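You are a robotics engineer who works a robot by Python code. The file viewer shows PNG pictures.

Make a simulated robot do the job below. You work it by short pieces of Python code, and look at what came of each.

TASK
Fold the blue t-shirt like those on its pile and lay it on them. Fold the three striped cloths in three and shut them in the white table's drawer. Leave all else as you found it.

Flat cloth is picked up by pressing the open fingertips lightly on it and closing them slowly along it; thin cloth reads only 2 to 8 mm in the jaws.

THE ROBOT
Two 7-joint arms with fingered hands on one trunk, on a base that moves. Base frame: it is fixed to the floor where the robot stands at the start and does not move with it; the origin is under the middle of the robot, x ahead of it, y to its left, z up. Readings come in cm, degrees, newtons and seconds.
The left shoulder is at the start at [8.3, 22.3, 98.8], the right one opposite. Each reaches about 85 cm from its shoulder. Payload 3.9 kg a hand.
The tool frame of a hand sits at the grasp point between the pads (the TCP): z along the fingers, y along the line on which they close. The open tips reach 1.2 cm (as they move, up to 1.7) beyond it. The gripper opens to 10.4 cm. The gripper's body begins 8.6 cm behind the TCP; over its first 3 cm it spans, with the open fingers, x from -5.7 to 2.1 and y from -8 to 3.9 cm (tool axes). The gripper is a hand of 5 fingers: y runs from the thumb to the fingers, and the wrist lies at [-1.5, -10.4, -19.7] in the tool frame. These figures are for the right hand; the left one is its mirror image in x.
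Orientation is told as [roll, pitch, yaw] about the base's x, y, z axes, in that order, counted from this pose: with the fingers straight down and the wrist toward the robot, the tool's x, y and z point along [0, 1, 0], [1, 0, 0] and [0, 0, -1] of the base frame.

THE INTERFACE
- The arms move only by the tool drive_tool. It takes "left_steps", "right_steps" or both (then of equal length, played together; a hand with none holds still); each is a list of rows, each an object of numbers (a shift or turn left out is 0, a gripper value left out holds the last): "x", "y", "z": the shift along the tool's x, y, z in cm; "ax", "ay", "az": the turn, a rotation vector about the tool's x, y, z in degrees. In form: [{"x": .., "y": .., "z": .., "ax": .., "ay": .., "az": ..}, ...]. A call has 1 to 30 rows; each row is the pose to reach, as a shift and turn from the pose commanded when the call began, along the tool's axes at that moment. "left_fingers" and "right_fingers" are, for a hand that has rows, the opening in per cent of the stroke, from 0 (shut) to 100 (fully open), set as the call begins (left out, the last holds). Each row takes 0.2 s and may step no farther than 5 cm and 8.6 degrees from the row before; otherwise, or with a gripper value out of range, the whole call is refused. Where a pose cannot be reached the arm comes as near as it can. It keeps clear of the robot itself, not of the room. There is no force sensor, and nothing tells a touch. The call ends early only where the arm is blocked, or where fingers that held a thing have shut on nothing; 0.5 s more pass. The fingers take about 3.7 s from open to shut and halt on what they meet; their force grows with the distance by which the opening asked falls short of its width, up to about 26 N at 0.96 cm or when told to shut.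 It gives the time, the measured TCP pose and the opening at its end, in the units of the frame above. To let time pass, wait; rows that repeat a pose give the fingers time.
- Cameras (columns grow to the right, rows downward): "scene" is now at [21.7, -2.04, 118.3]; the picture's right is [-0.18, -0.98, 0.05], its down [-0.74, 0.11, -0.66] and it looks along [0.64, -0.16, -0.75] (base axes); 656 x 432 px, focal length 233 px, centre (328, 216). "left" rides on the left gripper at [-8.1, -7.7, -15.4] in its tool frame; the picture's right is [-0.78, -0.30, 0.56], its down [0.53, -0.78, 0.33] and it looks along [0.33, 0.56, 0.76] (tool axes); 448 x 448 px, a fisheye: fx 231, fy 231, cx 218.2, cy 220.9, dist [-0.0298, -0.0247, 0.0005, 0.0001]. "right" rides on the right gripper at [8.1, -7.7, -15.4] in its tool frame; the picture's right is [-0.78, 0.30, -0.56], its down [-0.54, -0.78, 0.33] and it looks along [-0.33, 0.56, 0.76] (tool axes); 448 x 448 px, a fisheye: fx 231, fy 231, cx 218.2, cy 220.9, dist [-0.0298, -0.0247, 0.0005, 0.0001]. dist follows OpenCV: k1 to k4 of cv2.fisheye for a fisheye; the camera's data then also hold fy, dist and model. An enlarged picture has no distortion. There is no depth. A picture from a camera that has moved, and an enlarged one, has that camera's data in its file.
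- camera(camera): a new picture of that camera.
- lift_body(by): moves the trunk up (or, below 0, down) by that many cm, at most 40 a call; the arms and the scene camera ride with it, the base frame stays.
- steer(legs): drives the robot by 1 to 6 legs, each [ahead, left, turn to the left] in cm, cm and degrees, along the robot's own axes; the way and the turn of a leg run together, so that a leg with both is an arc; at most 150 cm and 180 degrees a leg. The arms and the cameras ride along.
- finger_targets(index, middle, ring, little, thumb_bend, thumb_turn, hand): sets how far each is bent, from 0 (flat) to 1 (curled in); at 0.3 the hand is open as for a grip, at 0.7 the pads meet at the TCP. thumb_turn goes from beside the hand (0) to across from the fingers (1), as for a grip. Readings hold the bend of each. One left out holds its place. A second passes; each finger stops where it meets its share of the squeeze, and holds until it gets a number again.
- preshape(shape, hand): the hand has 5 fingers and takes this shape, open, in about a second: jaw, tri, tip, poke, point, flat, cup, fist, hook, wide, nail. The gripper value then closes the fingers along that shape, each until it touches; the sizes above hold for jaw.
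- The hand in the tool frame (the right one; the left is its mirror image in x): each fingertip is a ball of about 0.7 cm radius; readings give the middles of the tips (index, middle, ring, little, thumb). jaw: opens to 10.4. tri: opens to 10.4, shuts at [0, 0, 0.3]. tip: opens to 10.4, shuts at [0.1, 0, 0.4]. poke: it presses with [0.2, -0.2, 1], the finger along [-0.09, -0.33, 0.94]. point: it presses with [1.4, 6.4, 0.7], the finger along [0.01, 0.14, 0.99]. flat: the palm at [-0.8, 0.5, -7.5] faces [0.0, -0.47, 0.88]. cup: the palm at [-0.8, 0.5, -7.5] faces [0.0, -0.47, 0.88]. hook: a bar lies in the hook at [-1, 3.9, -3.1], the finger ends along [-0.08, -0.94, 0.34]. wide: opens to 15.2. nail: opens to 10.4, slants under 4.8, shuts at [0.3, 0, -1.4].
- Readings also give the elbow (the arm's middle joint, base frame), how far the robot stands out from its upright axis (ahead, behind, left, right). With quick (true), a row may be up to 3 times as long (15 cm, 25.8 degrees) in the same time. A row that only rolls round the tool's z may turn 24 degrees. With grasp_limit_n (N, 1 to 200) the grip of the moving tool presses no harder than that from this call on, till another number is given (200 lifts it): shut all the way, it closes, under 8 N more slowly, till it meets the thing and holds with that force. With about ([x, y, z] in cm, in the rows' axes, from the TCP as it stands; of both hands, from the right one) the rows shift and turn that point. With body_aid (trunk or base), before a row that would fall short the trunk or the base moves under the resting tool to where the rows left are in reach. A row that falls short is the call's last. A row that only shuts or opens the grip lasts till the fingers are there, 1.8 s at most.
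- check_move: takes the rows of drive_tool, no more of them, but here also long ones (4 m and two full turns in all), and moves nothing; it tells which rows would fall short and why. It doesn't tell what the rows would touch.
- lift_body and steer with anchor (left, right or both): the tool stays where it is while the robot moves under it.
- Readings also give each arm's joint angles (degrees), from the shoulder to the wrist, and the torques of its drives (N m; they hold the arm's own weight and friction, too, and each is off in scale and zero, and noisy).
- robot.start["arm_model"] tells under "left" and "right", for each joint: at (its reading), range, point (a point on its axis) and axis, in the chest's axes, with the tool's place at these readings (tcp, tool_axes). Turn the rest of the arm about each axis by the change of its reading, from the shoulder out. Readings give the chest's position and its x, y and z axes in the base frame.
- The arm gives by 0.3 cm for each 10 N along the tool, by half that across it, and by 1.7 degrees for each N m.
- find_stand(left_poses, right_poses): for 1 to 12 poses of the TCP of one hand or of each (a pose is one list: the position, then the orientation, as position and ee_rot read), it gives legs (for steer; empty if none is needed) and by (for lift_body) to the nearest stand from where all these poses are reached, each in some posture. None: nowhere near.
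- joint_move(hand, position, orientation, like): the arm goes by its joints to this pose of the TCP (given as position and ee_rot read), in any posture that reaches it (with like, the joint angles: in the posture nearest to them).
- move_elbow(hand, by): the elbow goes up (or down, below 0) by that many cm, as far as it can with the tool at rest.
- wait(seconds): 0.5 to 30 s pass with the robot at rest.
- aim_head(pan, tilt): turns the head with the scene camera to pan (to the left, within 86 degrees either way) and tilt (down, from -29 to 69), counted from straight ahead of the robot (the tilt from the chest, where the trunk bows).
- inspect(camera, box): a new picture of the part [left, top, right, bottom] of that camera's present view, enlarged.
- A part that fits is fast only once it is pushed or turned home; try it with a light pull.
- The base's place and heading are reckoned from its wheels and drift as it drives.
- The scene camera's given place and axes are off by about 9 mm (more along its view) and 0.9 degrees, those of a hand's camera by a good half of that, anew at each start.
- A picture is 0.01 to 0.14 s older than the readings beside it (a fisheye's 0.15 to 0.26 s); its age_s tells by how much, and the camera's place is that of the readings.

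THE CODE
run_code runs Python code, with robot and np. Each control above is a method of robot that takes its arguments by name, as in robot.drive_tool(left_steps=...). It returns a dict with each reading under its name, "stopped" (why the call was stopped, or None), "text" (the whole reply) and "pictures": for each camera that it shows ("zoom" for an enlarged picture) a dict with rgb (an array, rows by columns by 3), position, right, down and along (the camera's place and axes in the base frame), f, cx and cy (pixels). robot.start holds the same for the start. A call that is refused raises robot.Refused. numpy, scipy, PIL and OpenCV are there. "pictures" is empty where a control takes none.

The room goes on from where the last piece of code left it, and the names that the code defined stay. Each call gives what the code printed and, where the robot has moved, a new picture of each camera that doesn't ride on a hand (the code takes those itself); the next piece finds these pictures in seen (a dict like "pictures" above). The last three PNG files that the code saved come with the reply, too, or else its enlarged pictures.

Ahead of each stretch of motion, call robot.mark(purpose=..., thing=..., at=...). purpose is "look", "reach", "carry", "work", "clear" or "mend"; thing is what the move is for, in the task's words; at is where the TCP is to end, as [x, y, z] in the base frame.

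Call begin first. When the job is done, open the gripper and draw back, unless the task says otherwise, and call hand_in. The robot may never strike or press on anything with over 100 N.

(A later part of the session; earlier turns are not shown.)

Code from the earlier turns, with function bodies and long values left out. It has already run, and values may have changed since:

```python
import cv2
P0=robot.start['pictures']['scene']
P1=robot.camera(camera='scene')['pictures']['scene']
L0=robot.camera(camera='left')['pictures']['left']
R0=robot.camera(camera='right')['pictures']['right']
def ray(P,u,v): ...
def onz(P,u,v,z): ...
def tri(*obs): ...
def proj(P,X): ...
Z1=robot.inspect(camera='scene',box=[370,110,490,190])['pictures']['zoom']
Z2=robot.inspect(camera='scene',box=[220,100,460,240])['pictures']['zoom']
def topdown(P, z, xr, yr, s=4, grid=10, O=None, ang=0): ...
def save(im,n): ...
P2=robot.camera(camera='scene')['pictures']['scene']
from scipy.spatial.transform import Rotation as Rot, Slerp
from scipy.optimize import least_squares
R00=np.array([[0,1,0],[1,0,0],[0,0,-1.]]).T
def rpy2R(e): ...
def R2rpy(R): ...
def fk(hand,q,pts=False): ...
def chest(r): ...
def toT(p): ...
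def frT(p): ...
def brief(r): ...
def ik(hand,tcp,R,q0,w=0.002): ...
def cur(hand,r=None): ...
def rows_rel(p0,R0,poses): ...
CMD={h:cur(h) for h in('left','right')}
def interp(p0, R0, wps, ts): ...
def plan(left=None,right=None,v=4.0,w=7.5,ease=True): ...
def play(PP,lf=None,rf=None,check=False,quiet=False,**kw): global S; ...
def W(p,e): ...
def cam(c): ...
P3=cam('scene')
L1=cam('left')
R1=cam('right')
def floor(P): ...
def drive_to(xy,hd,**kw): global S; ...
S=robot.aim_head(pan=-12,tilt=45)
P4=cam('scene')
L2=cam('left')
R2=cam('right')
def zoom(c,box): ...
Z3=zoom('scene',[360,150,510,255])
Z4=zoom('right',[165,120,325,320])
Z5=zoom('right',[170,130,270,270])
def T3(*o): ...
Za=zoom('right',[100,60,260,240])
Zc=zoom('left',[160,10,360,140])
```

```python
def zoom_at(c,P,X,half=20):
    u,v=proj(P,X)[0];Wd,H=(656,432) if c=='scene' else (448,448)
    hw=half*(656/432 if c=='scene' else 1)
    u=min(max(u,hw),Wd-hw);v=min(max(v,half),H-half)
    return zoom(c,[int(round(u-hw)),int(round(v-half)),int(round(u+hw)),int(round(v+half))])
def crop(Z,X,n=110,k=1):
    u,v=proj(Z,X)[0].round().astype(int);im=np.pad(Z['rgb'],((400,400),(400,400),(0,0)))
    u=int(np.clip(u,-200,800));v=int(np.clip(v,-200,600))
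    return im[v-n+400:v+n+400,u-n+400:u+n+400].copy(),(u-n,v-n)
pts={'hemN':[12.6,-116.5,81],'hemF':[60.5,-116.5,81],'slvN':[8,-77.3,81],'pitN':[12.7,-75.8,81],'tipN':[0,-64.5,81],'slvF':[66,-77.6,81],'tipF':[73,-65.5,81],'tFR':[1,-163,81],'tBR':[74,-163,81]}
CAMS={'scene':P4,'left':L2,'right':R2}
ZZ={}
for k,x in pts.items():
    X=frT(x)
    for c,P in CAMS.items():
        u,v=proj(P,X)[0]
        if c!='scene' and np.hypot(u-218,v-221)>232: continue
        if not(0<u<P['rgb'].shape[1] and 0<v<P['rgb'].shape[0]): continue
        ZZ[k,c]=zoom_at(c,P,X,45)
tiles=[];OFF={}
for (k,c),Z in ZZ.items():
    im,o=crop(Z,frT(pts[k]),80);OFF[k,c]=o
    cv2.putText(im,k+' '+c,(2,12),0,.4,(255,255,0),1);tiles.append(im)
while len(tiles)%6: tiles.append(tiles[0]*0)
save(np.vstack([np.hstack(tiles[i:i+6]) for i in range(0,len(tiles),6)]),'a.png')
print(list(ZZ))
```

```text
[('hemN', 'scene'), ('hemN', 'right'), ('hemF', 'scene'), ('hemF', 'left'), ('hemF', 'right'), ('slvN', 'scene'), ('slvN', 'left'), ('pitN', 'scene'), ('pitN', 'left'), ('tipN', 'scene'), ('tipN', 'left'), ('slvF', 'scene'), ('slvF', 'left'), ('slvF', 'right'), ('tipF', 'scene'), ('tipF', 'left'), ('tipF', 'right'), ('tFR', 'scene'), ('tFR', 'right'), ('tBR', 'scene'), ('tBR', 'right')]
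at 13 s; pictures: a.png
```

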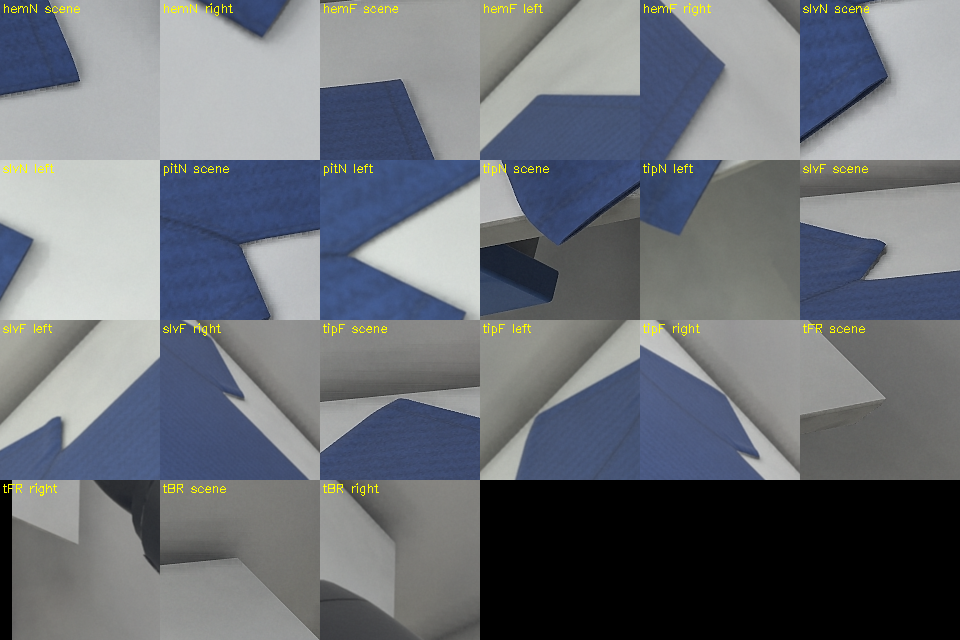

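```python
clk={('hemN','scene'):(79.5,81),('hemN','right'):(263.5,38),('hemF','scene'):(401.5,79.5),('hemF','left'):(539,95),('hemF','right'):(725,65.5),('slvN','scene'):(887.5,76),
('slvN','left'):(33.5,239.5),('pitN','scene'):(241,244),('pitN','left'):(351,256),('tipN','scene'):(560,244.5),('tipN','left'):(681,235.5),('slvF','scene'):(886,243),
('slvF','left'):(60,417),('slvF','right'):(244.5,399.5),('tFR','scene'):(885,399),('tFR','right'):(79,544),('tBR','scene'):(238,558),('tBR','right'):(395,541)}
OBS=[]
for (k,c),(u,v) in clk.items():
    o=OFF[k,c];OBS.append((k,c,ZZ[k,c],u%160+o[0],v%160+o[1],1))
def tips(h,r=None):
    r=r or S;p,R=cur(h,r);return p+np.array(r[h+'_fingertips'])@R.T
tiles=[];TT=[]
for c,h in(('scene','left'),('scene','right'),('left','left'),('right','right')):
    for i in(0,4):
        X=tips(h)[i];Z=zoom_at(c,CAMS[c],X,36);im,o=crop(Z,X,110)
        rr=0.7*Z['f']/np.linalg.norm(X-Z['position'])
        im=(255*(im/255.)**.55).astype(np.uint8)
        cv2.circle(im,(110,110),int(round(rr)),(255,0,0),1);tiles.append(im);TT.append((c,h,i,X,Z,o))
save(np.vstack([np.hstack(tiles[:4]),np.hstack(tiles[4:])]),'a.png')
```

```text
at 13 s; pictures: a.png
```

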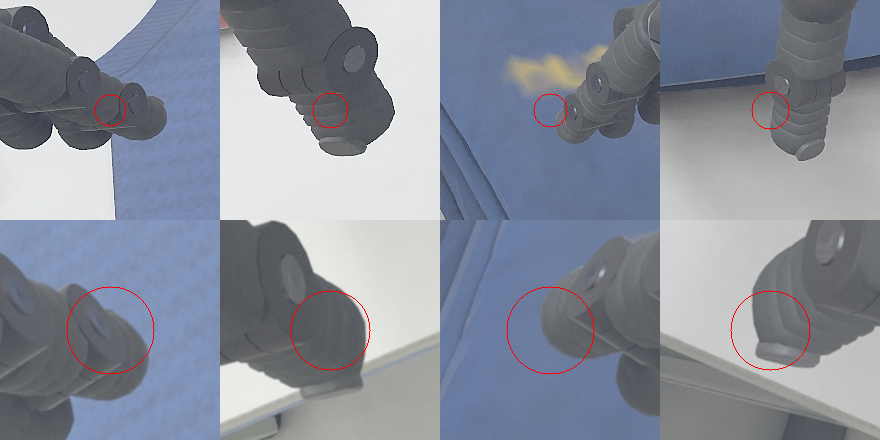

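```python
KN=[]
for (c,h,i,X,Z,o),(u,v) in zip(TT,[(145,117),(348,131),(573,126),(801,138),(110,350),(325,355),(583,318),(794,322)]):
    KN.append((c,Z,X,u%220+o[0],v%220+o[1]))
OBS0=[('tFL','scene',P0,263,181),('tFL','scene',P1,15,269),('tFL','left',L0,215,191),('tFL','scene',P3,253,107),('tFL','left',L1,302,94),('tFL','right',R1,549-448,67),
('tBL','scene',P0,306,78),('tBL','scene',P1,82,117),('tBL','left',L0,201,44),('tBL','left',L1,244,22),('tBL','right',R1,688-448,50),
('foot','scene',P0,296,297),('foot','scene',P1,158,391),('foot','left',L0,318,256),('foot','right',R0,59,173),('foot','scene',P2,284,158),('foot','scene',P3,297,206),('foot','left',L1,346,208),('foot','right',R1,533-448,202),
('hemF','scene',Z2,374,105),('pitN','scene',Z2,343,246),('slvN','scene',Z2,376,261),('slvF','scene',Z2,191,94),('tBR','scene',Z2,479,84),('hemN','scene',P3,626,82),('slvN','scene',P3,507,92)]
ALL=OBS+[o+(0,) for o in OBS0]+[('tBL','scene',P4,45,166,1)]
names=sorted({o[0] for o in ALL})
X0={k:frT(v) for k,v in pts.items()};X0.update(tFL=frT([0,0,81]),tBL=frT([72,0,81]),foot=frT([5,-3,0]))
CI={'scene':0,'left':1,'right':2}
def corr(P,e):
    A=np.array([P['right'],P['down'],P['along']]).T
    return P,A
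def fixcam(P,e,base=None):
    # e: shift(3) and rotvec deg(3) in the axes of the un-zoomed camera
    A=base if base is not None else np.array([P['right'],P['down'],P['along']]).T
    Rw=Rot.from_rotvec(A@np.radians(e[3:])).as_matrix();Q=dict(P)
    Q['position']=np.array(P['position'])+A@e[:3]
    for k in('right','down','along'):Q[k]=Rw@np.array(P[k])
    return Q
def axes(P): return np.array([P['right'],P['down'],P['along']]).T
def baseof(c,Z,st):
    if Z['f']<240: return axes(Z)
    return axes(CAMS[c]) if st==1 else axes(P1)
print(axes(Z3),axes(P4),Z3['f'],Z3['cx'],Z3['cy']);print(axes(Z4),axes(R2),Z4['f'],Z4['cx'])
def res(x):
    E=x[:18].reshape(3,6);dr=x[18:21];zt=x[21];X=x[22:].reshape(-1,3);r=[]
    for k,c,Z,u,v,st in ALL:
        Q=fixcam(Z,E[CI[c]],baseof(c,Z,st));p=X[names.index(k)]
        if st==0: p=Rot.from_euler('z',dr[2],degrees=True).apply(p)+[dr[0],dr[1],0]
        sg=(1.0 if Z['f']<240 else max(1.5,Z['f']/233*.3))
        r+=list((proj(Q,p)[0]-[u,v])/sg)
    for c,Z,p,u,v in KN:
        Q=fixcam(Z,E[CI[c]],baseof(c,Z,1));sg=0.15*Z['f']/np.linalg.norm(p-Z['position'])
        r+=list((proj(Q,p)[0]-[u,v])/sg)
    r+=list((E/np.array([[.6,.6,.9,.6,.6,.6],[.35]*6,[.35]*6])).ravel())+list(dr/[1,1,.7])
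    for k,p in zip(names,X):
        if k[0]=='t' and k[1] in'FB': r.append((p[2]-zt)/.05)
        elif k=='foot': r.append((p[2]-.3)/.7)
        else: r.append((p[2]-zt-.4)/.25)
    return np.array(r)
x0=np.r_[np.zeros(21),81,np.array([X0[k] for k in names]).ravel()]
sol=least_squares(res,x0,loss='soft_l1');x=sol.x
np.set_printoptions(precision=2)
print(x[:18].reshape(3,6),x[18:22],np.abs(sol.fun).mean(),np.abs(sol.fun).max())
C=np.linalg.inv(sol.jac.T@sol.jac);print('sd',np.sqrt(np.diag(C))[:22])
for k,p in zip(names,x[22:].reshape(-1,3)):print(k,p,toT(p))
```

```text
[[-0.5 -0.7  0.6]
 [-0.9  0.3 -0.3]
 [ 0.  -0.7 -0.7]] [[-0.5 -0.7  0.6]
 [-0.9  0.3 -0.3]
 [ 0.  -0.7 -0.7]] 959.4 -112.2 271.5
[[ 0.1 -0.9  0.5]
 [-0.8 -0.3 -0.5]
 [ 0.6 -0.3 -0.8]] [[ 0.1 -0.9  0.5]
 [-0.8 -0.3 -0.5]
 [ 0.6 -0.3 -0.8]] 436.5 159.3
[[ 0.05 -0.21  0.26  0.46 -0.9  -0.19]
 [ 0.01 -0.44 -0.13 -0.05  0.1   0.13]
 [-0.39  0.2   0.04  0.1  -0.08 -0.09]] [ 0.71 -0.71 -0.07 79.29] 0.4604873418951187 3.336176426255008
sd [0.15 0.16 0.12 0.15 0.12 0.11 0.12 0.14 0.19 0.18 0.21 0.17 0.12 0.12 0.18 0.16 0.17 0.15 0.34 0.49 0.17 0.27]
foot [72.34  2.33 -0.07] [ 5.64 -0.37 -0.07]
hemF [  97.75 -124.65   79.9 ] [  64.07 -115.95   79.9 ]
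hemN [  49.96 -111.71   79.65] [  14.55 -116.25   79.65]
pitN [ 60.61 -71.33  79.61] [ 14.03 -74.49  79.61]
slvF [113.69 -87.56  79.74] [ 69.52 -75.94  79.74]
slvN [ 55.76 -72.02  79.75] [  9.54 -76.45  79.75]
tBL [144.01 -13.59  79.29] [78.96  3.44 79.29]
tBR [  99.95 -174.93   79.29] [  79.62 -163.81   79.29]
tFL [69.99  6.51 79.29] [ 2.27  3.03 79.29]
tFR [  26.2  -155.07   79.3 ] [   3.25 -164.39   79.3 ]
tipN [ 50.98 -56.77  79.64] [  0.85 -63.03  79.64]
at 13 s; pictures: none, as the robot has not moved
```

```python
EC={c:x[:18].reshape(3,6)[i].copy() for c,i in CI.items()};ZT=79.3
TO=np.array([69.99,6.51]);TA=-15.17
_cam,_zoom=cam,zoom
def cam(c): return fixcam(robot.camera(camera=c)['pictures'][c],EC[c])
def zoom(c,box): return fixcam(robot.inspect(camera=c,box=box)['pictures']['zoom'],EC[c])
F=lambda c,Z:fixcam(Z,EC[c])
z3,z4,z5,za,zc=F('scene',Z3),F('right',Z4),F('right',Z5),F('right',Za),F('left',Zc)
print('pile far-left',T3((z3,80,95),(z5,290,28),(zc,336,57)))
print('pile neck L',T3((z3,127,76),(z5,345,62),(zc,351,37)))
print('pile near-left',T3((z3,243,380),(z5,147,395)))
print('pile near-right',T3((z3,589,322),(z4,333,421)))
print('pile bottom near-left',T3((z3,206,387),(z5,114,370)))
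for n,(u,v) in dict(fl=(80,95),nl=(127,76),nr=(272,56),fr=(358,58),nrr=(589,322),nl2=(243,380)).items(): print(n,toT(onz(z3,u,v,83.5)))
print('robot',toT(S['robot x, y, heading'][:2]))
def tmap(P,ar=(-10,80),br=(-170,5),s=5,z=None,grid=10): return topdown(P,ZT+.3 if z is None else z,ar,br,s,grid,O=TO,ang=TA)
P4c=cam('scene');Z9=zoom('scene',[110,120,520,390])
save(tmap(Z9,br=(-170,-40),s=8),'a.png')
```

```text
pile far-left (array([  42.9 , -127.63,   83.  ]), [0.04, 0.17, 0.18])
pile neck L (array([  46.71, -133.64,   81.6 ]), [0.05, 0.09, 0.14])
pile near-left (array([  11.58, -128.66,   82.3 ]), [0.11, 0.11])
pile near-right (array([  11.7 , -155.47,   82.4 ]), [0.16, 0.16])
pile bottom near-left (array([  13.11, -127.42,   79.7 ]), [0.08, 0.08])
fl [  42.35 -127.31   83.5 ]
nl [  44.24 -132.38   83.5 ]
nr [  44.67 -146.68   83.5 ]
fr [  42.9  -154.36   83.5 ]
nrr [  10.83 -154.09   83.5 ]
nl2 [  10.7  -128.03   83.5 ]
robot [-32.54 -95.63]
at 13 s; pictures: a.png
```

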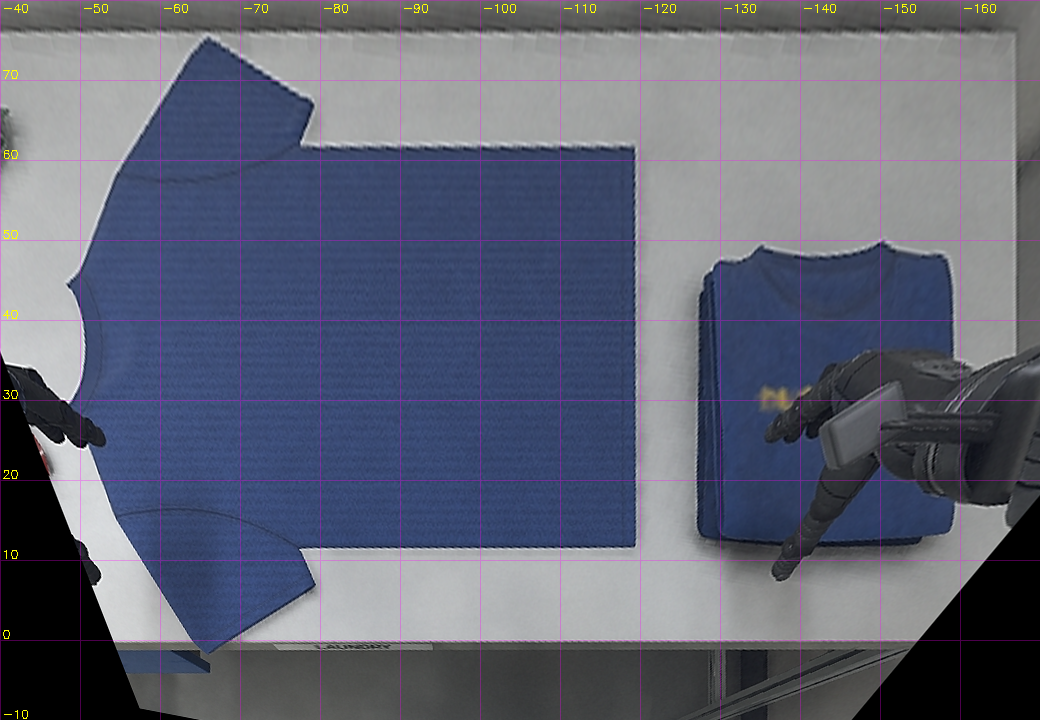

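```python
def TW(a,b,h,yaw=0,pitch=0,roll=0):
    # table coords, height over the table, yaw relative to the table; pitch/roll about the yawed axes
    R=Rot.from_euler('z',TA+yaw,degrees=True).as_matrix()@Rot.from_euler('xy',[roll,pitch],degrees=True).as_matrix()@R00
    return (frT([a,b,ZT+h]),R)
for yl in (30,0,-25):
  for D in (15,):
    print(yl,D)
    PP=plan(left=[TW(5,-71,5,yl),TW(5,-71,1.3,yl),TW(5-D,-75,3,yl),TW(23.2-D,-75,18,0),TW(42-D,-75,3,-yl)],right=[TW(14,-116,5),TW(14,-116,1.3),TW(14-D,-120,3),TW(23.2-D,-120,10),TW(33-D,-120,3)])
    r=play(PP,check=True)
print(robot.find_stand(left_poses=[[*frT([54,-76,81]),0,0,TA-30],[*frT([16,-76,82]),0,0,TA+30]],right_poses=[[*frT([44,-120,81]),0,0,TA],[*frT([26,-120,82]),0,0,TA]])['text'])
```

```text
30 15
left hand would fall short: row 9, 10, 11, 12, 13, 14, 15, 16 (row 9: joint 4 at its end (1 is at the shoulder); short by 3.5 cm and 0.0 degrees; another posture of the arm reaches the last pose; with body_aid the robot looks for a place from which the rows are in reach)
0 15
left hand would fall short: row 8, 9, 10, 11, 12, 13, 14, 15 (row 8: joint 4 at its end (1 is at the shoulder); short by 0.5 cm and 0.0 degrees; another posture of the arm reaches the last pose; with body_aid the robot looks for a place from which the rows are in reach)
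-25 15
left hand would fall short: row 9, 10, 11, 12, 13, 14, 15 (row 9: joint 4 at its end (1 is at the shoulder); short by 2.0 cm and 0.0 degrees; another posture of the arm reaches the last pose; with body_aid the robot looks for a place from which the rows are in reach)
legs: [[22.5, 15.0, 0.0]]
by: -10.0
at 13 s; pictures: scene
```

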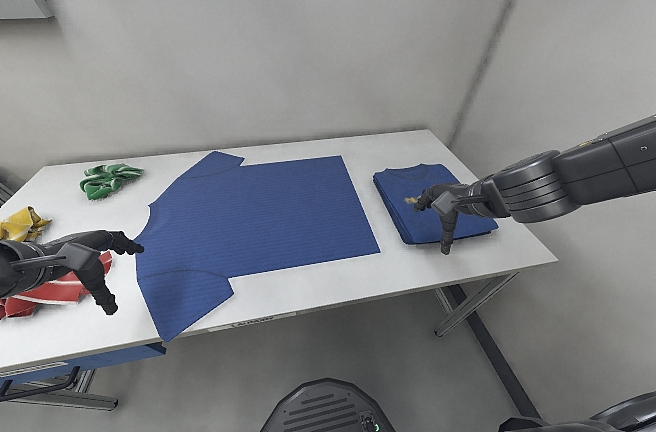

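```python
D=15
PP=plan(left=[TW(5,-71,5,30),TW(5,-71,1.3,30),TW(5-D,-74,3,25,22),TW(23.2-D,-74,18,0,10),TW(42-D,-74,3,-30,10)],right=[TW(14,-116,5),TW(14,-116,1.3),TW(14-D,-119,3),TW(23.2-D,-119,10),TW(33-D,-119,3)])
r=play(PP,check=True)
if 'every row' in r['text']:
    robot.mark(purpose='reach',thing='blue t-shirt',at=list(TW(5,-71,4.5)[0]))
    play(plan(left=[TW(5,-71,4.5,30)],right=[TW(14.3,-116,4.5)],v=2.5),lf=48,rf=48)
    for h in('left','right'):print(S[h+'_fingertips'])
    L3=cam('left');R3=cam('right')
    Zl=zoom('left',[140,170,360,390]);Zr=zoom('right',[90,170,310,390])
    save(np.hstack([L3['rgb'],R3['rgb']]),'a.png');save(np.hstack([Zl['rgb'],Zr['rgb']]),'b.png')
```

```text
left hand would fall short: row 9, 10, 11, 12 (row 9: joint 4 at its end (1 is at the shoulder); short by 0.6 cm and 1.0 degrees; another posture of the arm reaches the last pose; with body_aid the robot looks for a place from which the rows are in reach)
at 13 s; pictures: scene
```

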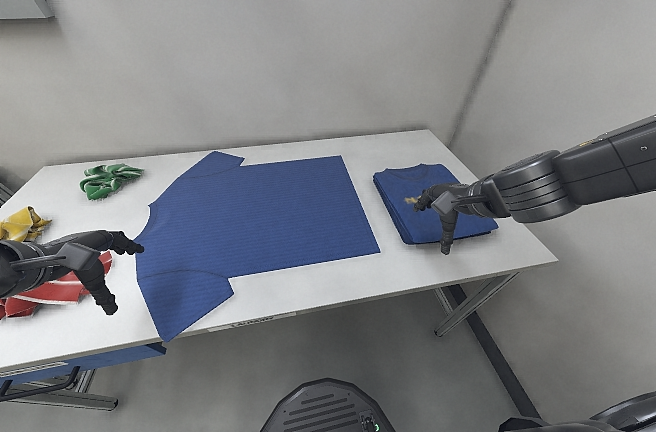

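```python
PP=plan(left=[TW(5,-71,5,30),TW(5,-71,1.3,30),TW(5-D,-74,3,25,33),TW(23.2-D,-74,18,0,15),TW(42-D,-74,3,-30,10)],right=[TW(14,-116,5),TW(14,-116,1.3),TW(14-D,-119,3),TW(23.2-D,-119,10),TW(33-D,-119,3)])
r=play(PP,check=True)
robot.mark(purpose='reach',thing='blue t-shirt',at=list(TW(5,-71,4.5)[0]))
play(plan(left=[TW(5,-71,4.5,30)],right=[TW(14.3,-116,4.5)],v=2.5),lf=48,rf=48)
for h in('left','right'):print(S[h+'_fingertips'])
L3=cam('left');R3=cam('right')
Zl=zoom('left',[140,170,360,390]);Zr=zoom('right',[90,170,310,390])
save(np.hstack([L3['rgb'],R3['rgb']]),'a.png');save(np.hstack([Zl['rgb'],Zr['rgb']]),'b.png')
```

```text
every row is in reach
t 16.1 stopped None base [13.56, -77.27, -14.8] chest [12.07, -76.9, 115.57] bow 3.1 travel [-27.1, 12.0] out [54.0, 38.0, 56.0, 49.0]
  left [56.26, -63.42, 83.88] [0.3, -0.1, 14.8] open 4.95 q [45.8, 55.9, -64.4, 134.6, 24.3, -101.7, 94.9] elbow [41.9, -34.8, 101.4]
  right [53.43, -109.3, 83.81] [-0.1, -0.1, -14.9] open 4.98 q [-62.3, 141.9, 32.9, 118.3, 36.1, -45.2, 109.4] elbow [29.0, -124.6, 124.9]
[[-0.6, 3.22, 0.35], [1.17, 3.22, 0.37], [2.75, 3.3, 0.05], [4.16, 3.35, -1.14], [0.01, -3.31, 0.33]]
[[0.54, 3.2, 0.42], [-1.06, 3.18, 0.38], [-2.7, 3.33, -0.07], [-4.26, 3.55, -1.19], [-0.01, -3.28, 0.31]]
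at 16 s; pictures: scene, a.png, b.png
```

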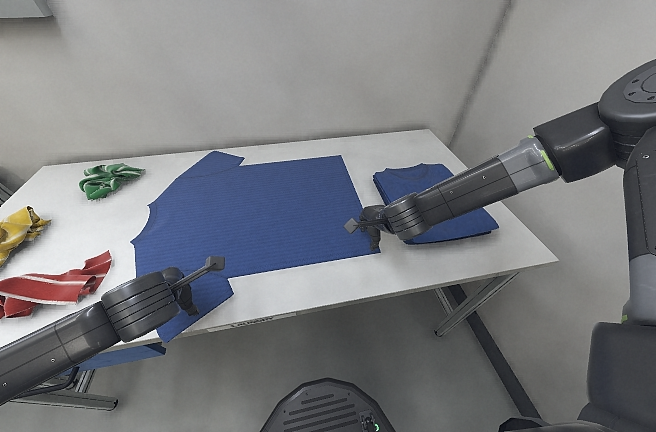

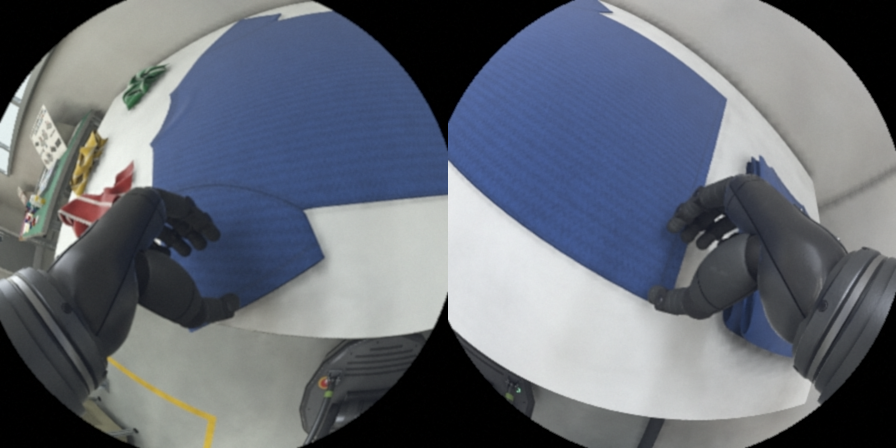

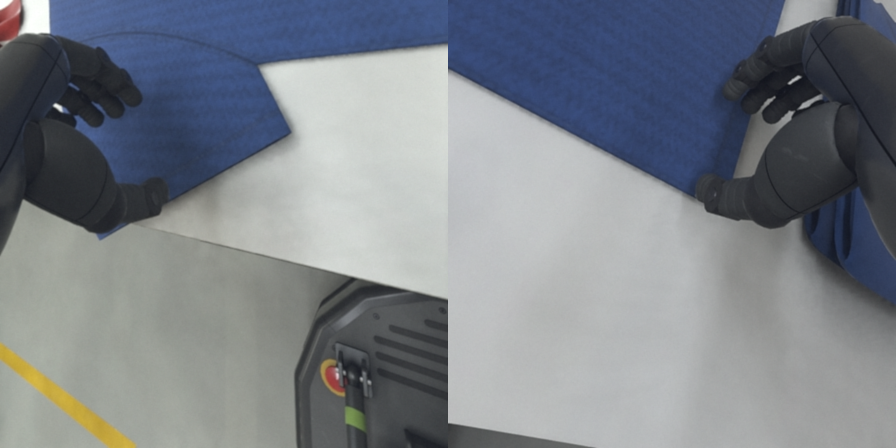

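```python
ob={(k,c):(F(c,Z),u,v) for k,c,Z,u,v,st in OBS}
print(T3(ob['slvN','left'],(Zl,291,132)),T3(ob['slvN','left'],ob['slvN','scene'],(Zl,291,132)))
print(T3(ob['pitN','left'],(Zl,259,65)),T3(ob['pitN','left'],ob['pitN','scene'],(Zl,259,65)))
print(T3(ob['hemF','left'],ob['hemF','right'],(R3,727-448,99)))
def mk(im,P,a,b,z,col=(255,0,0)): 
    pass
def overlay_t(im,ar,br,s,pts,col=(255,60,0),r=0.7):
    for p in pts:
        t=toT(p);cv2.circle(im,(int((br[1]-t[1])*s),int((ar[1]-t[0])*s)),int(r*s),col,1)
    return im
a=overlay_t(tmap(Zl,(-5,20),(-85,-60),16,grid=5),(-5,20),(-85,-60),16,tips('left'))
b=overlay_t(tmap(Zr,(2,27),(-127,-102),16,grid=5),(2,27),(-127,-102),16,tips('right'))
save(np.hstack([a,b]),'a.png')
```

```text
(array([  6.38, -79.3 ,  80.9 ]), [0.07, 0.07]) (array([  6.63, -79.44,  80.1 ]), [0.09, 0.18, 0.24])
(array([ 10.86, -77.47,  80.3 ]), [0.05, 0.05]) (array([ 11.18, -77.49,  79.9 ]), [0.02, 0.18, 0.19])
(array([  61.08, -119.39,   79.9 ]), [0.04, 0.06, 0.08])
at 16 s; pictures: a.png
```

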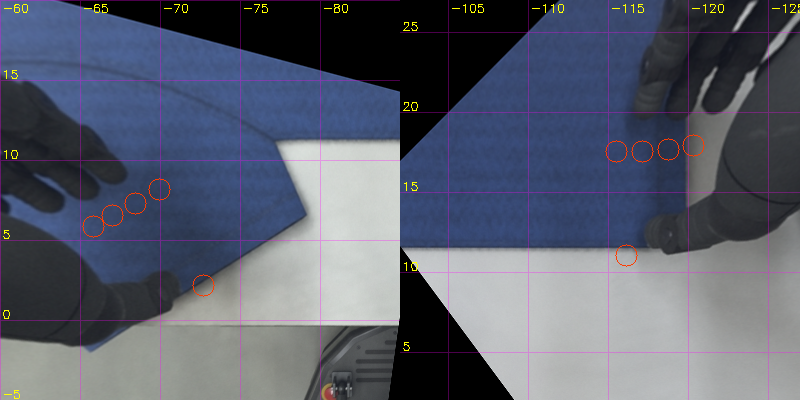

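```python
def dev():
    return {h:(np.array(S[h+'_position'])-CMD[h][0]).round(2) for h in('left','right')}
def hts(): return {h:round(S[h+'_position'][2]-ZT,2) for h in('left','right')}
def fz(h,ref):
    q=np.array(S[h+'_joint angles']);cp,cR=chest(S);J=np.zeros((3,7));t0,_=fk(h,q)
    for i in range(7):
        d=q.copy();d[i]+=.01;J[:,i]=cR@(fk(h,d)[0]-t0)/np.radians(.01)/100
    return np.linalg.lstsq(J.T,np.array(S[h+'_joint torques'])-np.array(ref[h+'_joint torques']),rcond=None)[0].round(1)
play(plan(left=[TW(5.1,-71,2.1,30)],right=[TW(14.5,-116,2.1)],v=1.2),quiet=True);ref=S;print(hts(),dev())
hh={'left':2.1,'right':2.1};d0=dev()
for i in range(5):
    act=[h for h in hh if dev()[h][2]-d0[h][2]<0.15]
    if not act:break
    for h in act:hh[h]-=.35
    play(plan(left=[TW(5.1,-71,hh['left'],30)],right=[TW(14.5,-116,hh['right'])]),quiet=True)
    print(hh,hts(),dev(),fz('left',ref),fz('right',ref),S['left_fingertips'][1],S['left_fingertips'][4],S['right_fingertips'][1],S['right_fingertips'][4])
def hands(n='a.png'):
    global Zl,Zr
    Zl=zoom('left',[140,170,340,370]);Zr=zoom('right',[108,170,308,370]);save(np.hstack([Zl['rgb'],Zr['rgb']]),n)
hands()
```

```text
{'left': 2.16, 'right': 2.13} {'left': array([ 0.06, -0.07,  0.06]), 'right': array([ 0.04, -0.2 ,  0.03])}
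{'left': 1.75, 'right': 1.75} {'left': 1.97, 'right': 1.98} {'left': array([ 0.01, -0.11,  0.22]), 'right': array([ 0.06, -0.13,  0.23])} [-1.5  0.7 -1.7] [-5.  -0.8  1.6] [1.17, 3.22, 0.37] [0.01, -3.31, 0.33] [-1.06, 3.18, 0.38] [-0.01, -3.28, 0.31]
at 18 s; pictures: scene, a.png
```

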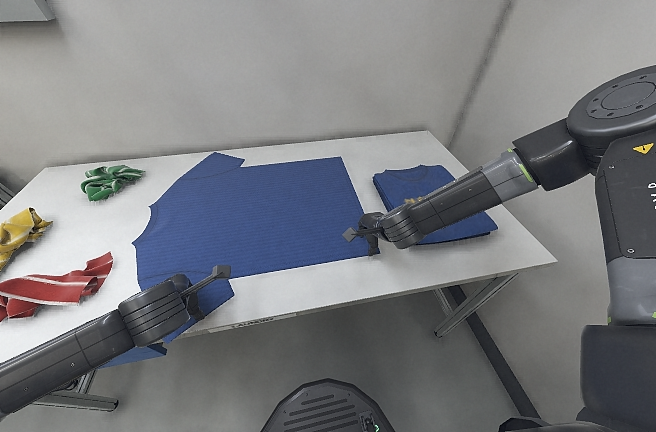

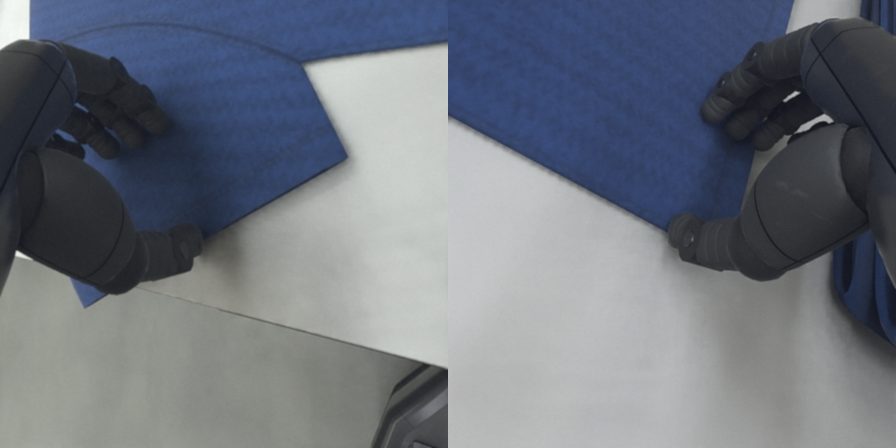

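```python
def rep(): print(hts(),dev(),fz('left',ref),fz('right',ref),'\n  tips',S['left_fingertips'][1],S['left_fingertips'][4],S['right_fingertips'][1],S['right_fingertips'][4],'open',S['left_opening'],S['right_opening'])
play(plan(left=[TW(5.1,-71,1.2,30)],right=[TW(14.5,-116,1.2)]),quiet=True);rep();hands()
```

```text
{'left': 1.91, 'right': 1.91} {'left': array([ 0.04, -0.11,  0.71]), 'right': array([ 0.1 , -0.15,  0.71])} [ -0.1   0.8 -12.8] [-2.5 -0.1 -9.9] 
  tips [1.17, 3.22, 0.37] [0.01, -3.31, 0.33] [-1.06, 3.26, 0.29] [-0.01, -3.28, 0.31] open 5.02 5.02
at 19 s; pictures: scene, a.png
```

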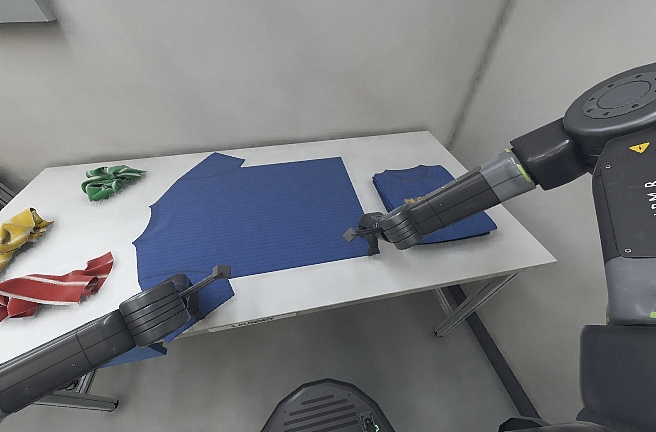

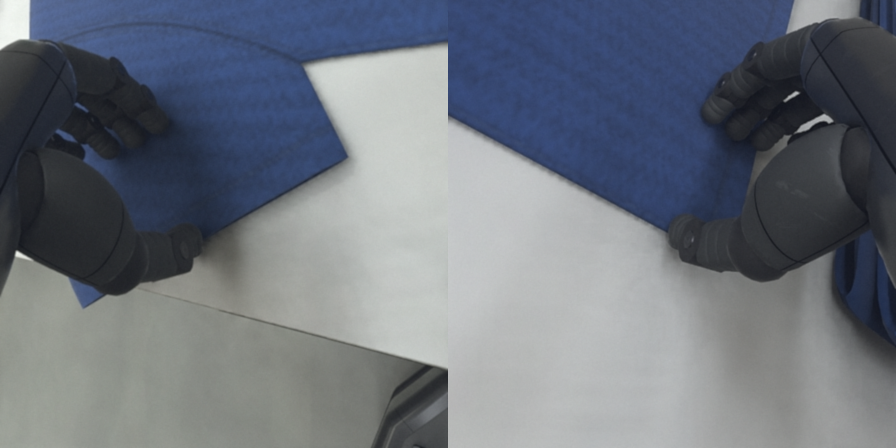

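```python
def hold(n,hs=('left','right')): return {h:[CMD[h]]*n for h in hs}
robot.mark(purpose='reach',thing='blue t-shirt',at=list(TW(5.1,-71,1.9)[0]))
PP={'left':[TW(5.1,-71,1.5,30)]*9,'right':[TW(14.5,-116,1.5)]*9}
play(PP,lf=0,rf=0,quiet=True);rep();hands()
print(S['left_fingertips'],S['right_fingertips'])
```

```text
{'left': 2.05, 'right': 1.98} {'left': array([ 0.1 , -0.14,  0.55]), 'right': array([ 0.11, -0.18,  0.48])} [  0.8   0.7 -11.3] [-3.6 -0.5 -5.5] 
  tips [1.09, 0.46, 0.46] [0.08, -1.06, 0.45] [-1.13, 0.85, 0.39] [0.15, -0.97, 0.35] open 0.0 0.33
[[-0.55, 0.75, 0.49], [1.09, 0.46, 0.46], [2.78, -0.06, 0.04], [4.21, 0.24, -1.21], [0.08, -1.06, 0.45]] [[0.58, 0.89, 0.36], [-1.13, 0.85, 0.39], [-2.77, -0.05, -0.02], [-4.35, 0.27, -1.22], [0.15, -0.97, 0.35]]
at 21 s; pictures: scene, a.png
```

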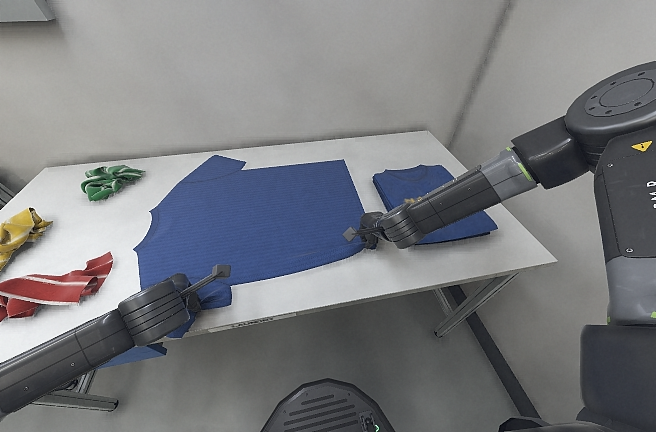

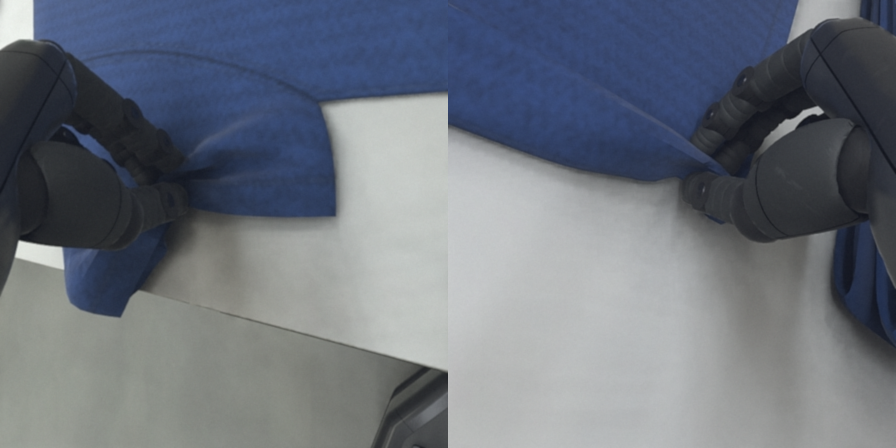

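```python
robot.mark(purpose='work',thing='blue t-shirt',at=list(TW(0,-72,4)[0]))
play(plan(left=[TW(5,-71,3.6,30,5),TW(0,-72,4,29,15)],right=[TW(14.4,-116,3.6),TW(9.5,-117,4)],v=1.5),quiet=True);rep();hands()
def smap(n='b.png',ar=(-15,80),br=(-170,-30),s=6,z=None):
    global Ps
    Ps=cam('scene')
    c=np.array([frT([a,b,ZT]) for a in ar for b in br]);uv=proj(Ps,c)
    box=[int(max(0,uv[:,0].min())),int(max(0,uv[:,1].min())),int(min(656,uv[:,0].max())),int(min(432,uv[:,1].max()))]
    Z=zoom('scene',box);im=tmap(Z,ar,br,s,z=z);save(im,n);return Z
Z=smap()
```

```text
{'left': 4.15, 'right': 4.02} {'left': array([-0.01, -0.14,  0.15]), 'right': array([-0.06, -0.1 ,  0.02])} [-0.5  2.2  0.5] [ 0.   1.3 -1.4] 
  tips [0.89, 0.63, 0.49] [-0.03, -0.96, 0.41] [-0.9, 0.73, 0.6] [0.15, -0.67, 0.39] open 0.0 0.0
at 23 s; pictures: scene, a.png, b.png
```

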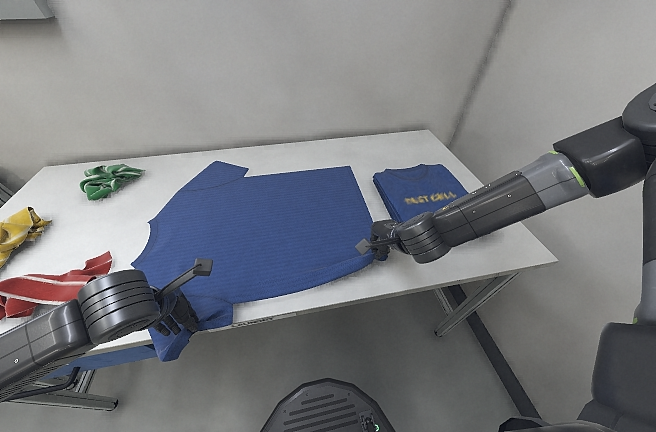

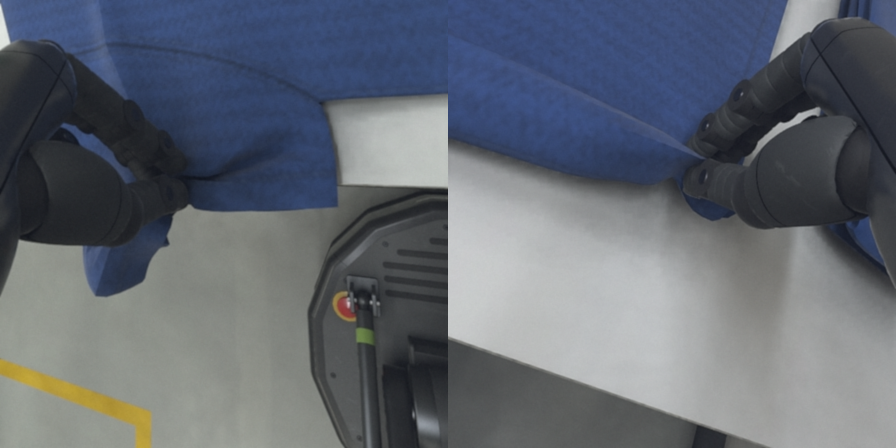

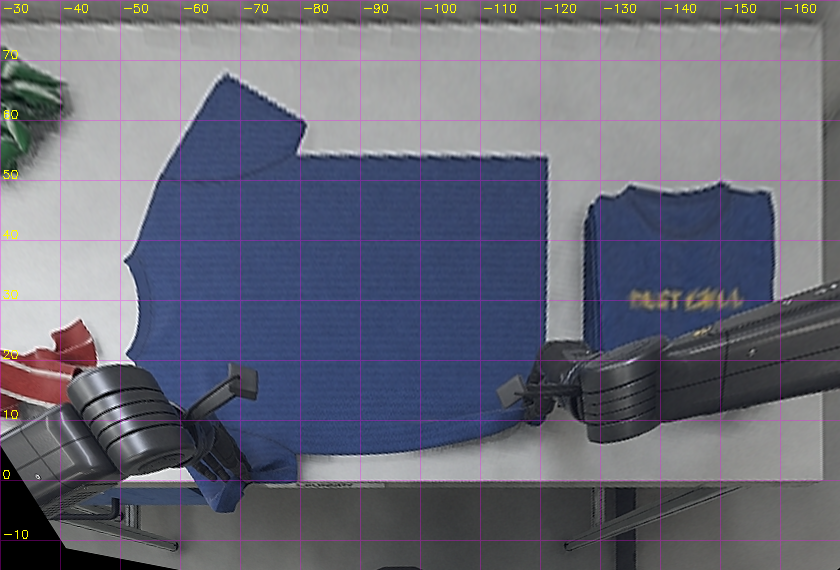

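```python
af=8.6
def arc(af,d,b,th,h0=3.2,k=.15,sgn=1,loss=1.0):
    t=np.radians(th);r=(d-loss*th/180)*(1-k*np.sin(t))
    return af-sgn*r*np.cos(t),b,h0+r*np.sin(t)
Lw=[TW(-7,-73,3.8,27,30)];Rw=[TW(2.4,-118,3.8,0,0)]
for th in (25,50,75,100,125,150,170):
    f=th/180
    Lw.append(TW(*arc(af,15.7,-73,th),27-54*f,30-10*f));Rw.append(TW(*arc(af,6.3,-118,th,h0=3.5),0,25*f))
PP=plan(left=Lw,right=Rw,v=2.0,w=6)
r=play(PP,check=True)
if 'every row' in r['text']:
    robot.mark(purpose='work',thing='blue t-shirt',at=list(Lw[-1][0]))
    play(PP);hands();Z=smap(z=80.1)
```

```text
every row is in reach
t 28.8 stopped None base [13.56, -77.27, -14.8] chest [12.19, -76.97, 115.59] bow 3.2 travel [-27.1, 12.0] out [63.0, 38.0, 48.0, 49.0]
  left [72.9, -70.07, 84.99] [0.2, 20.6, -38.9] open 0.0 q [68.7, 36.9, -64.0, 77.6, 65.4, -79.7, 11.1] elbow [50.6, -45.2, 105.0]
  right [52.36, -111.18, 83.75] [0.2, 23.7, -15.1] open 0.0 q [-62.5, 143.2, 36.4, 101.4, 90.5, -42.4, 60.3] elbow [29.7, -124.0, 125.1]
at 29 s; pictures: scene, a.png, b.png
```

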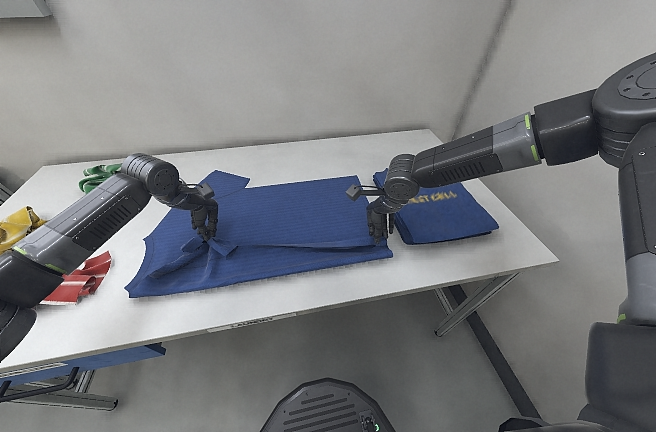

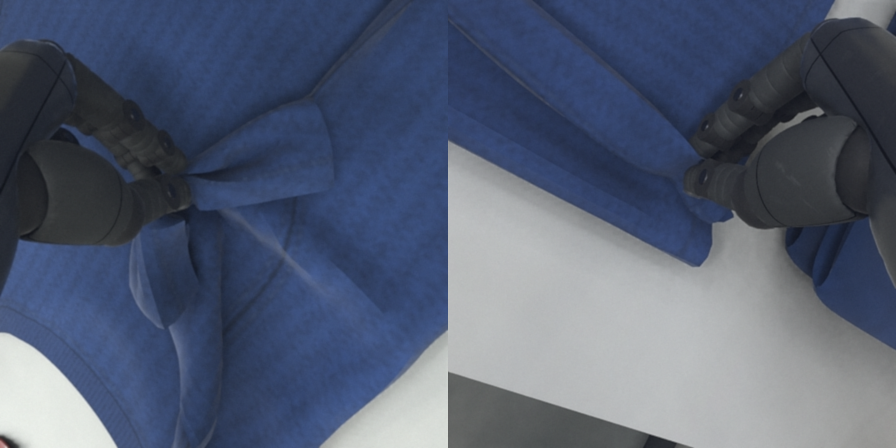

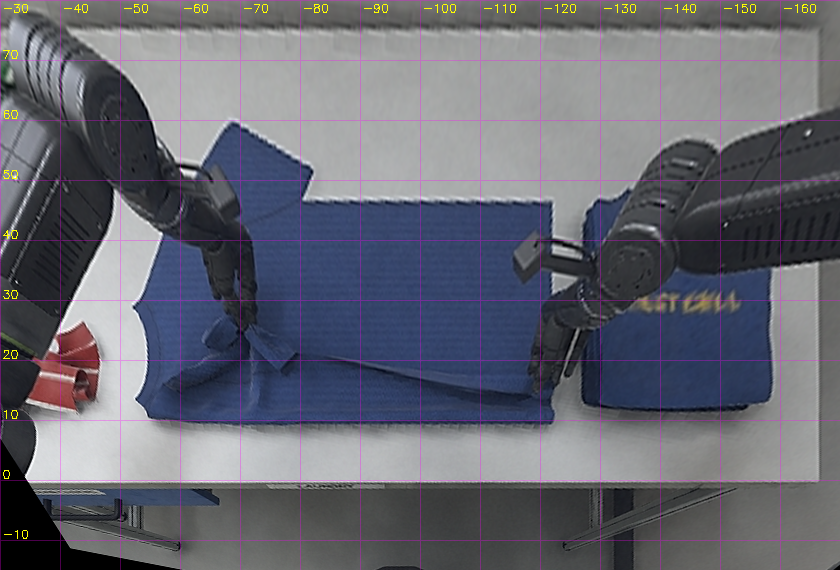

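```python
Z=zoom('scene',[115,195,275,305]);Z2_=zoom('scene',[280,190,410,280])
```

```text
at 29 s; pictures: 112_zoom.png, 113_zoom.png
```

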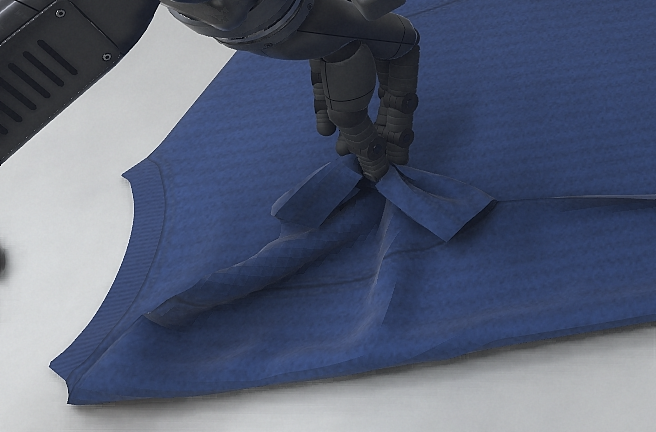

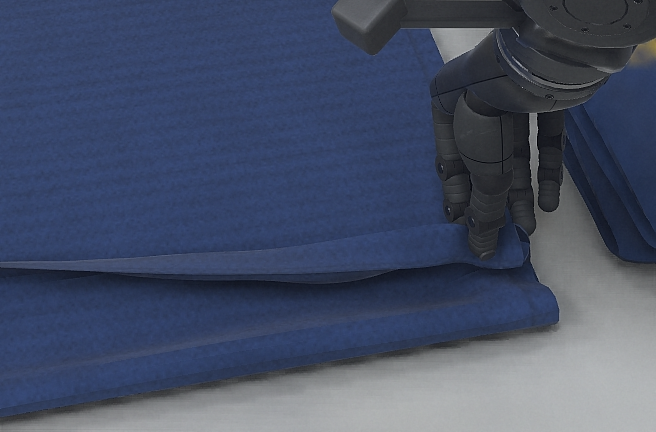

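```python
def pose_t(h):
    p,R=CMD[h];t=toT(p);M=Rot.from_euler('z',-TA,degrees=True).as_matrix()@R@R00.T
    e=Rot.from_matrix(M).as_euler('xyz',degrees=True);return [t[0],t[1],t[2]-ZT,e[2],e[1],e[0]]
def shift(h,da=0,db=0,dh=0,dy=0,dp=0,dr=0):
    return TW(*(np.array(pose_t(h))+[da,db,dh,dy,dp,dr]))
print(np.round(pose_t('left'),1),np.round(pose_t('right'),1))
robot.mark(purpose='clear',thing='blue t-shirt',at=list(shift('left',-2,0,6)[0]))
play(plan(left=[shift('left',-2,0,-.5)],right=[shift('right',-2,0,0)],v=1),quiet=True)
PP=hold(5);play(PP,lf=45,rf=45,quiet=True)
play(plan(left=[shift('left',3,0,8,0,-15)],right=[shift('right',3,0,8,0,-20)],v=2.5))
Z=zoom('scene',[115,160,410,320]);hands();Zm=smap(z=80.1)
```

```text
[ 22.8 -73.    5.7 -24.   20.6   0. ] [  13.7 -118.     4.4    0.    23.6    0. ]
t 33.7 stopped None base [13.56, -77.27, -14.8] chest [12.14, -76.93, 115.59] bow 3.2 travel [-27.1, 12.0] out [64.0, 38.0, 52.0, 52.0]
  left [73.88, -70.3, 92.53] [0.1, 5.8, -39.0] open 4.59 q [68.7, 44.4, -57.2, 90.6, 64.4, -74.5, 14.8] elbow [49.2, -41.3, 106.3]
  right [53.43, -111.39, 91.68] [0.1, 3.7, -15.1] open 4.65 q [-49.3, 136.1, 34.7, 118.3, 61.7, -43.8, 85.3] elbow [24.1, -125.9, 129.0]
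at 34 s; pictures: scene, a.png, b.png
```

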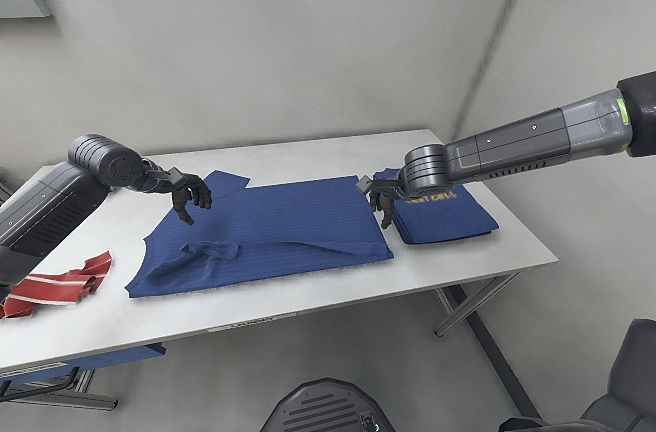

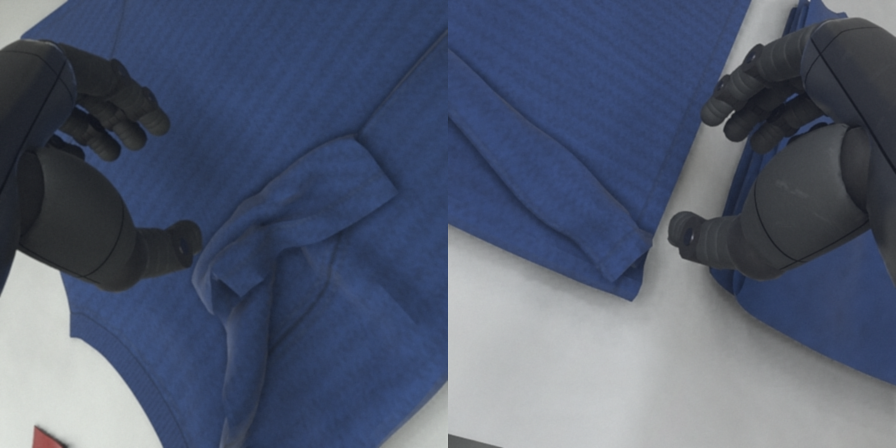

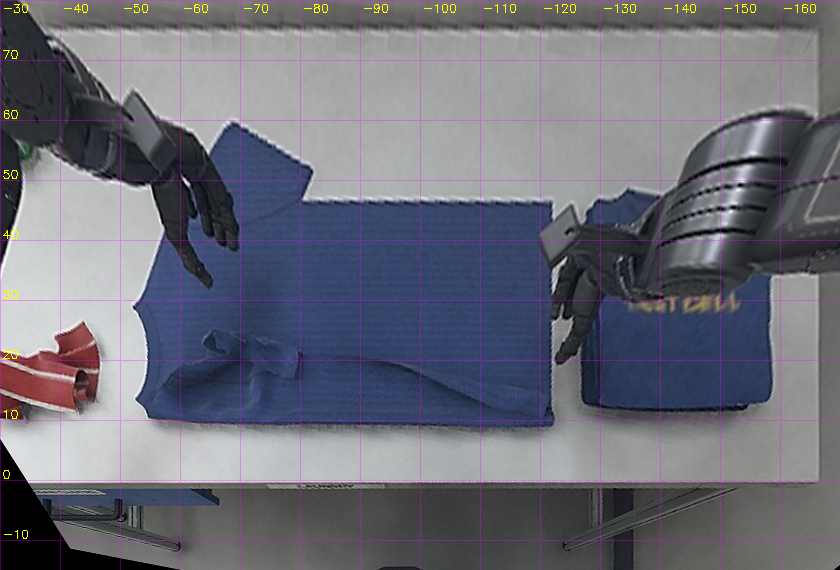

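```python
Za=zoom('scene',[135,220,255,300]);Zb=zoom('left',[190,220,350,380]);Zc=zoom('right',[110,210,230,330])
save(Za['rgb'],'a.png')
g=lambda im,k=.65:(255*np.clip(im/255.*1.25,0,1)**k).astype(np.uint8)
save(np.hstack([g(Zb['rgb']),g(Zc['rgb'])]),'b.png')
save(np.hstack([g(tmap(Zb,(5,30),(-85,-55),16,z=81,grid=5)),g(tmap(Zc,(5,30),(-127,-97),16,z=80.7,grid=5))]),'c.png')
```

```text
at 34 s; pictures: a.png, b.png, c.png
```

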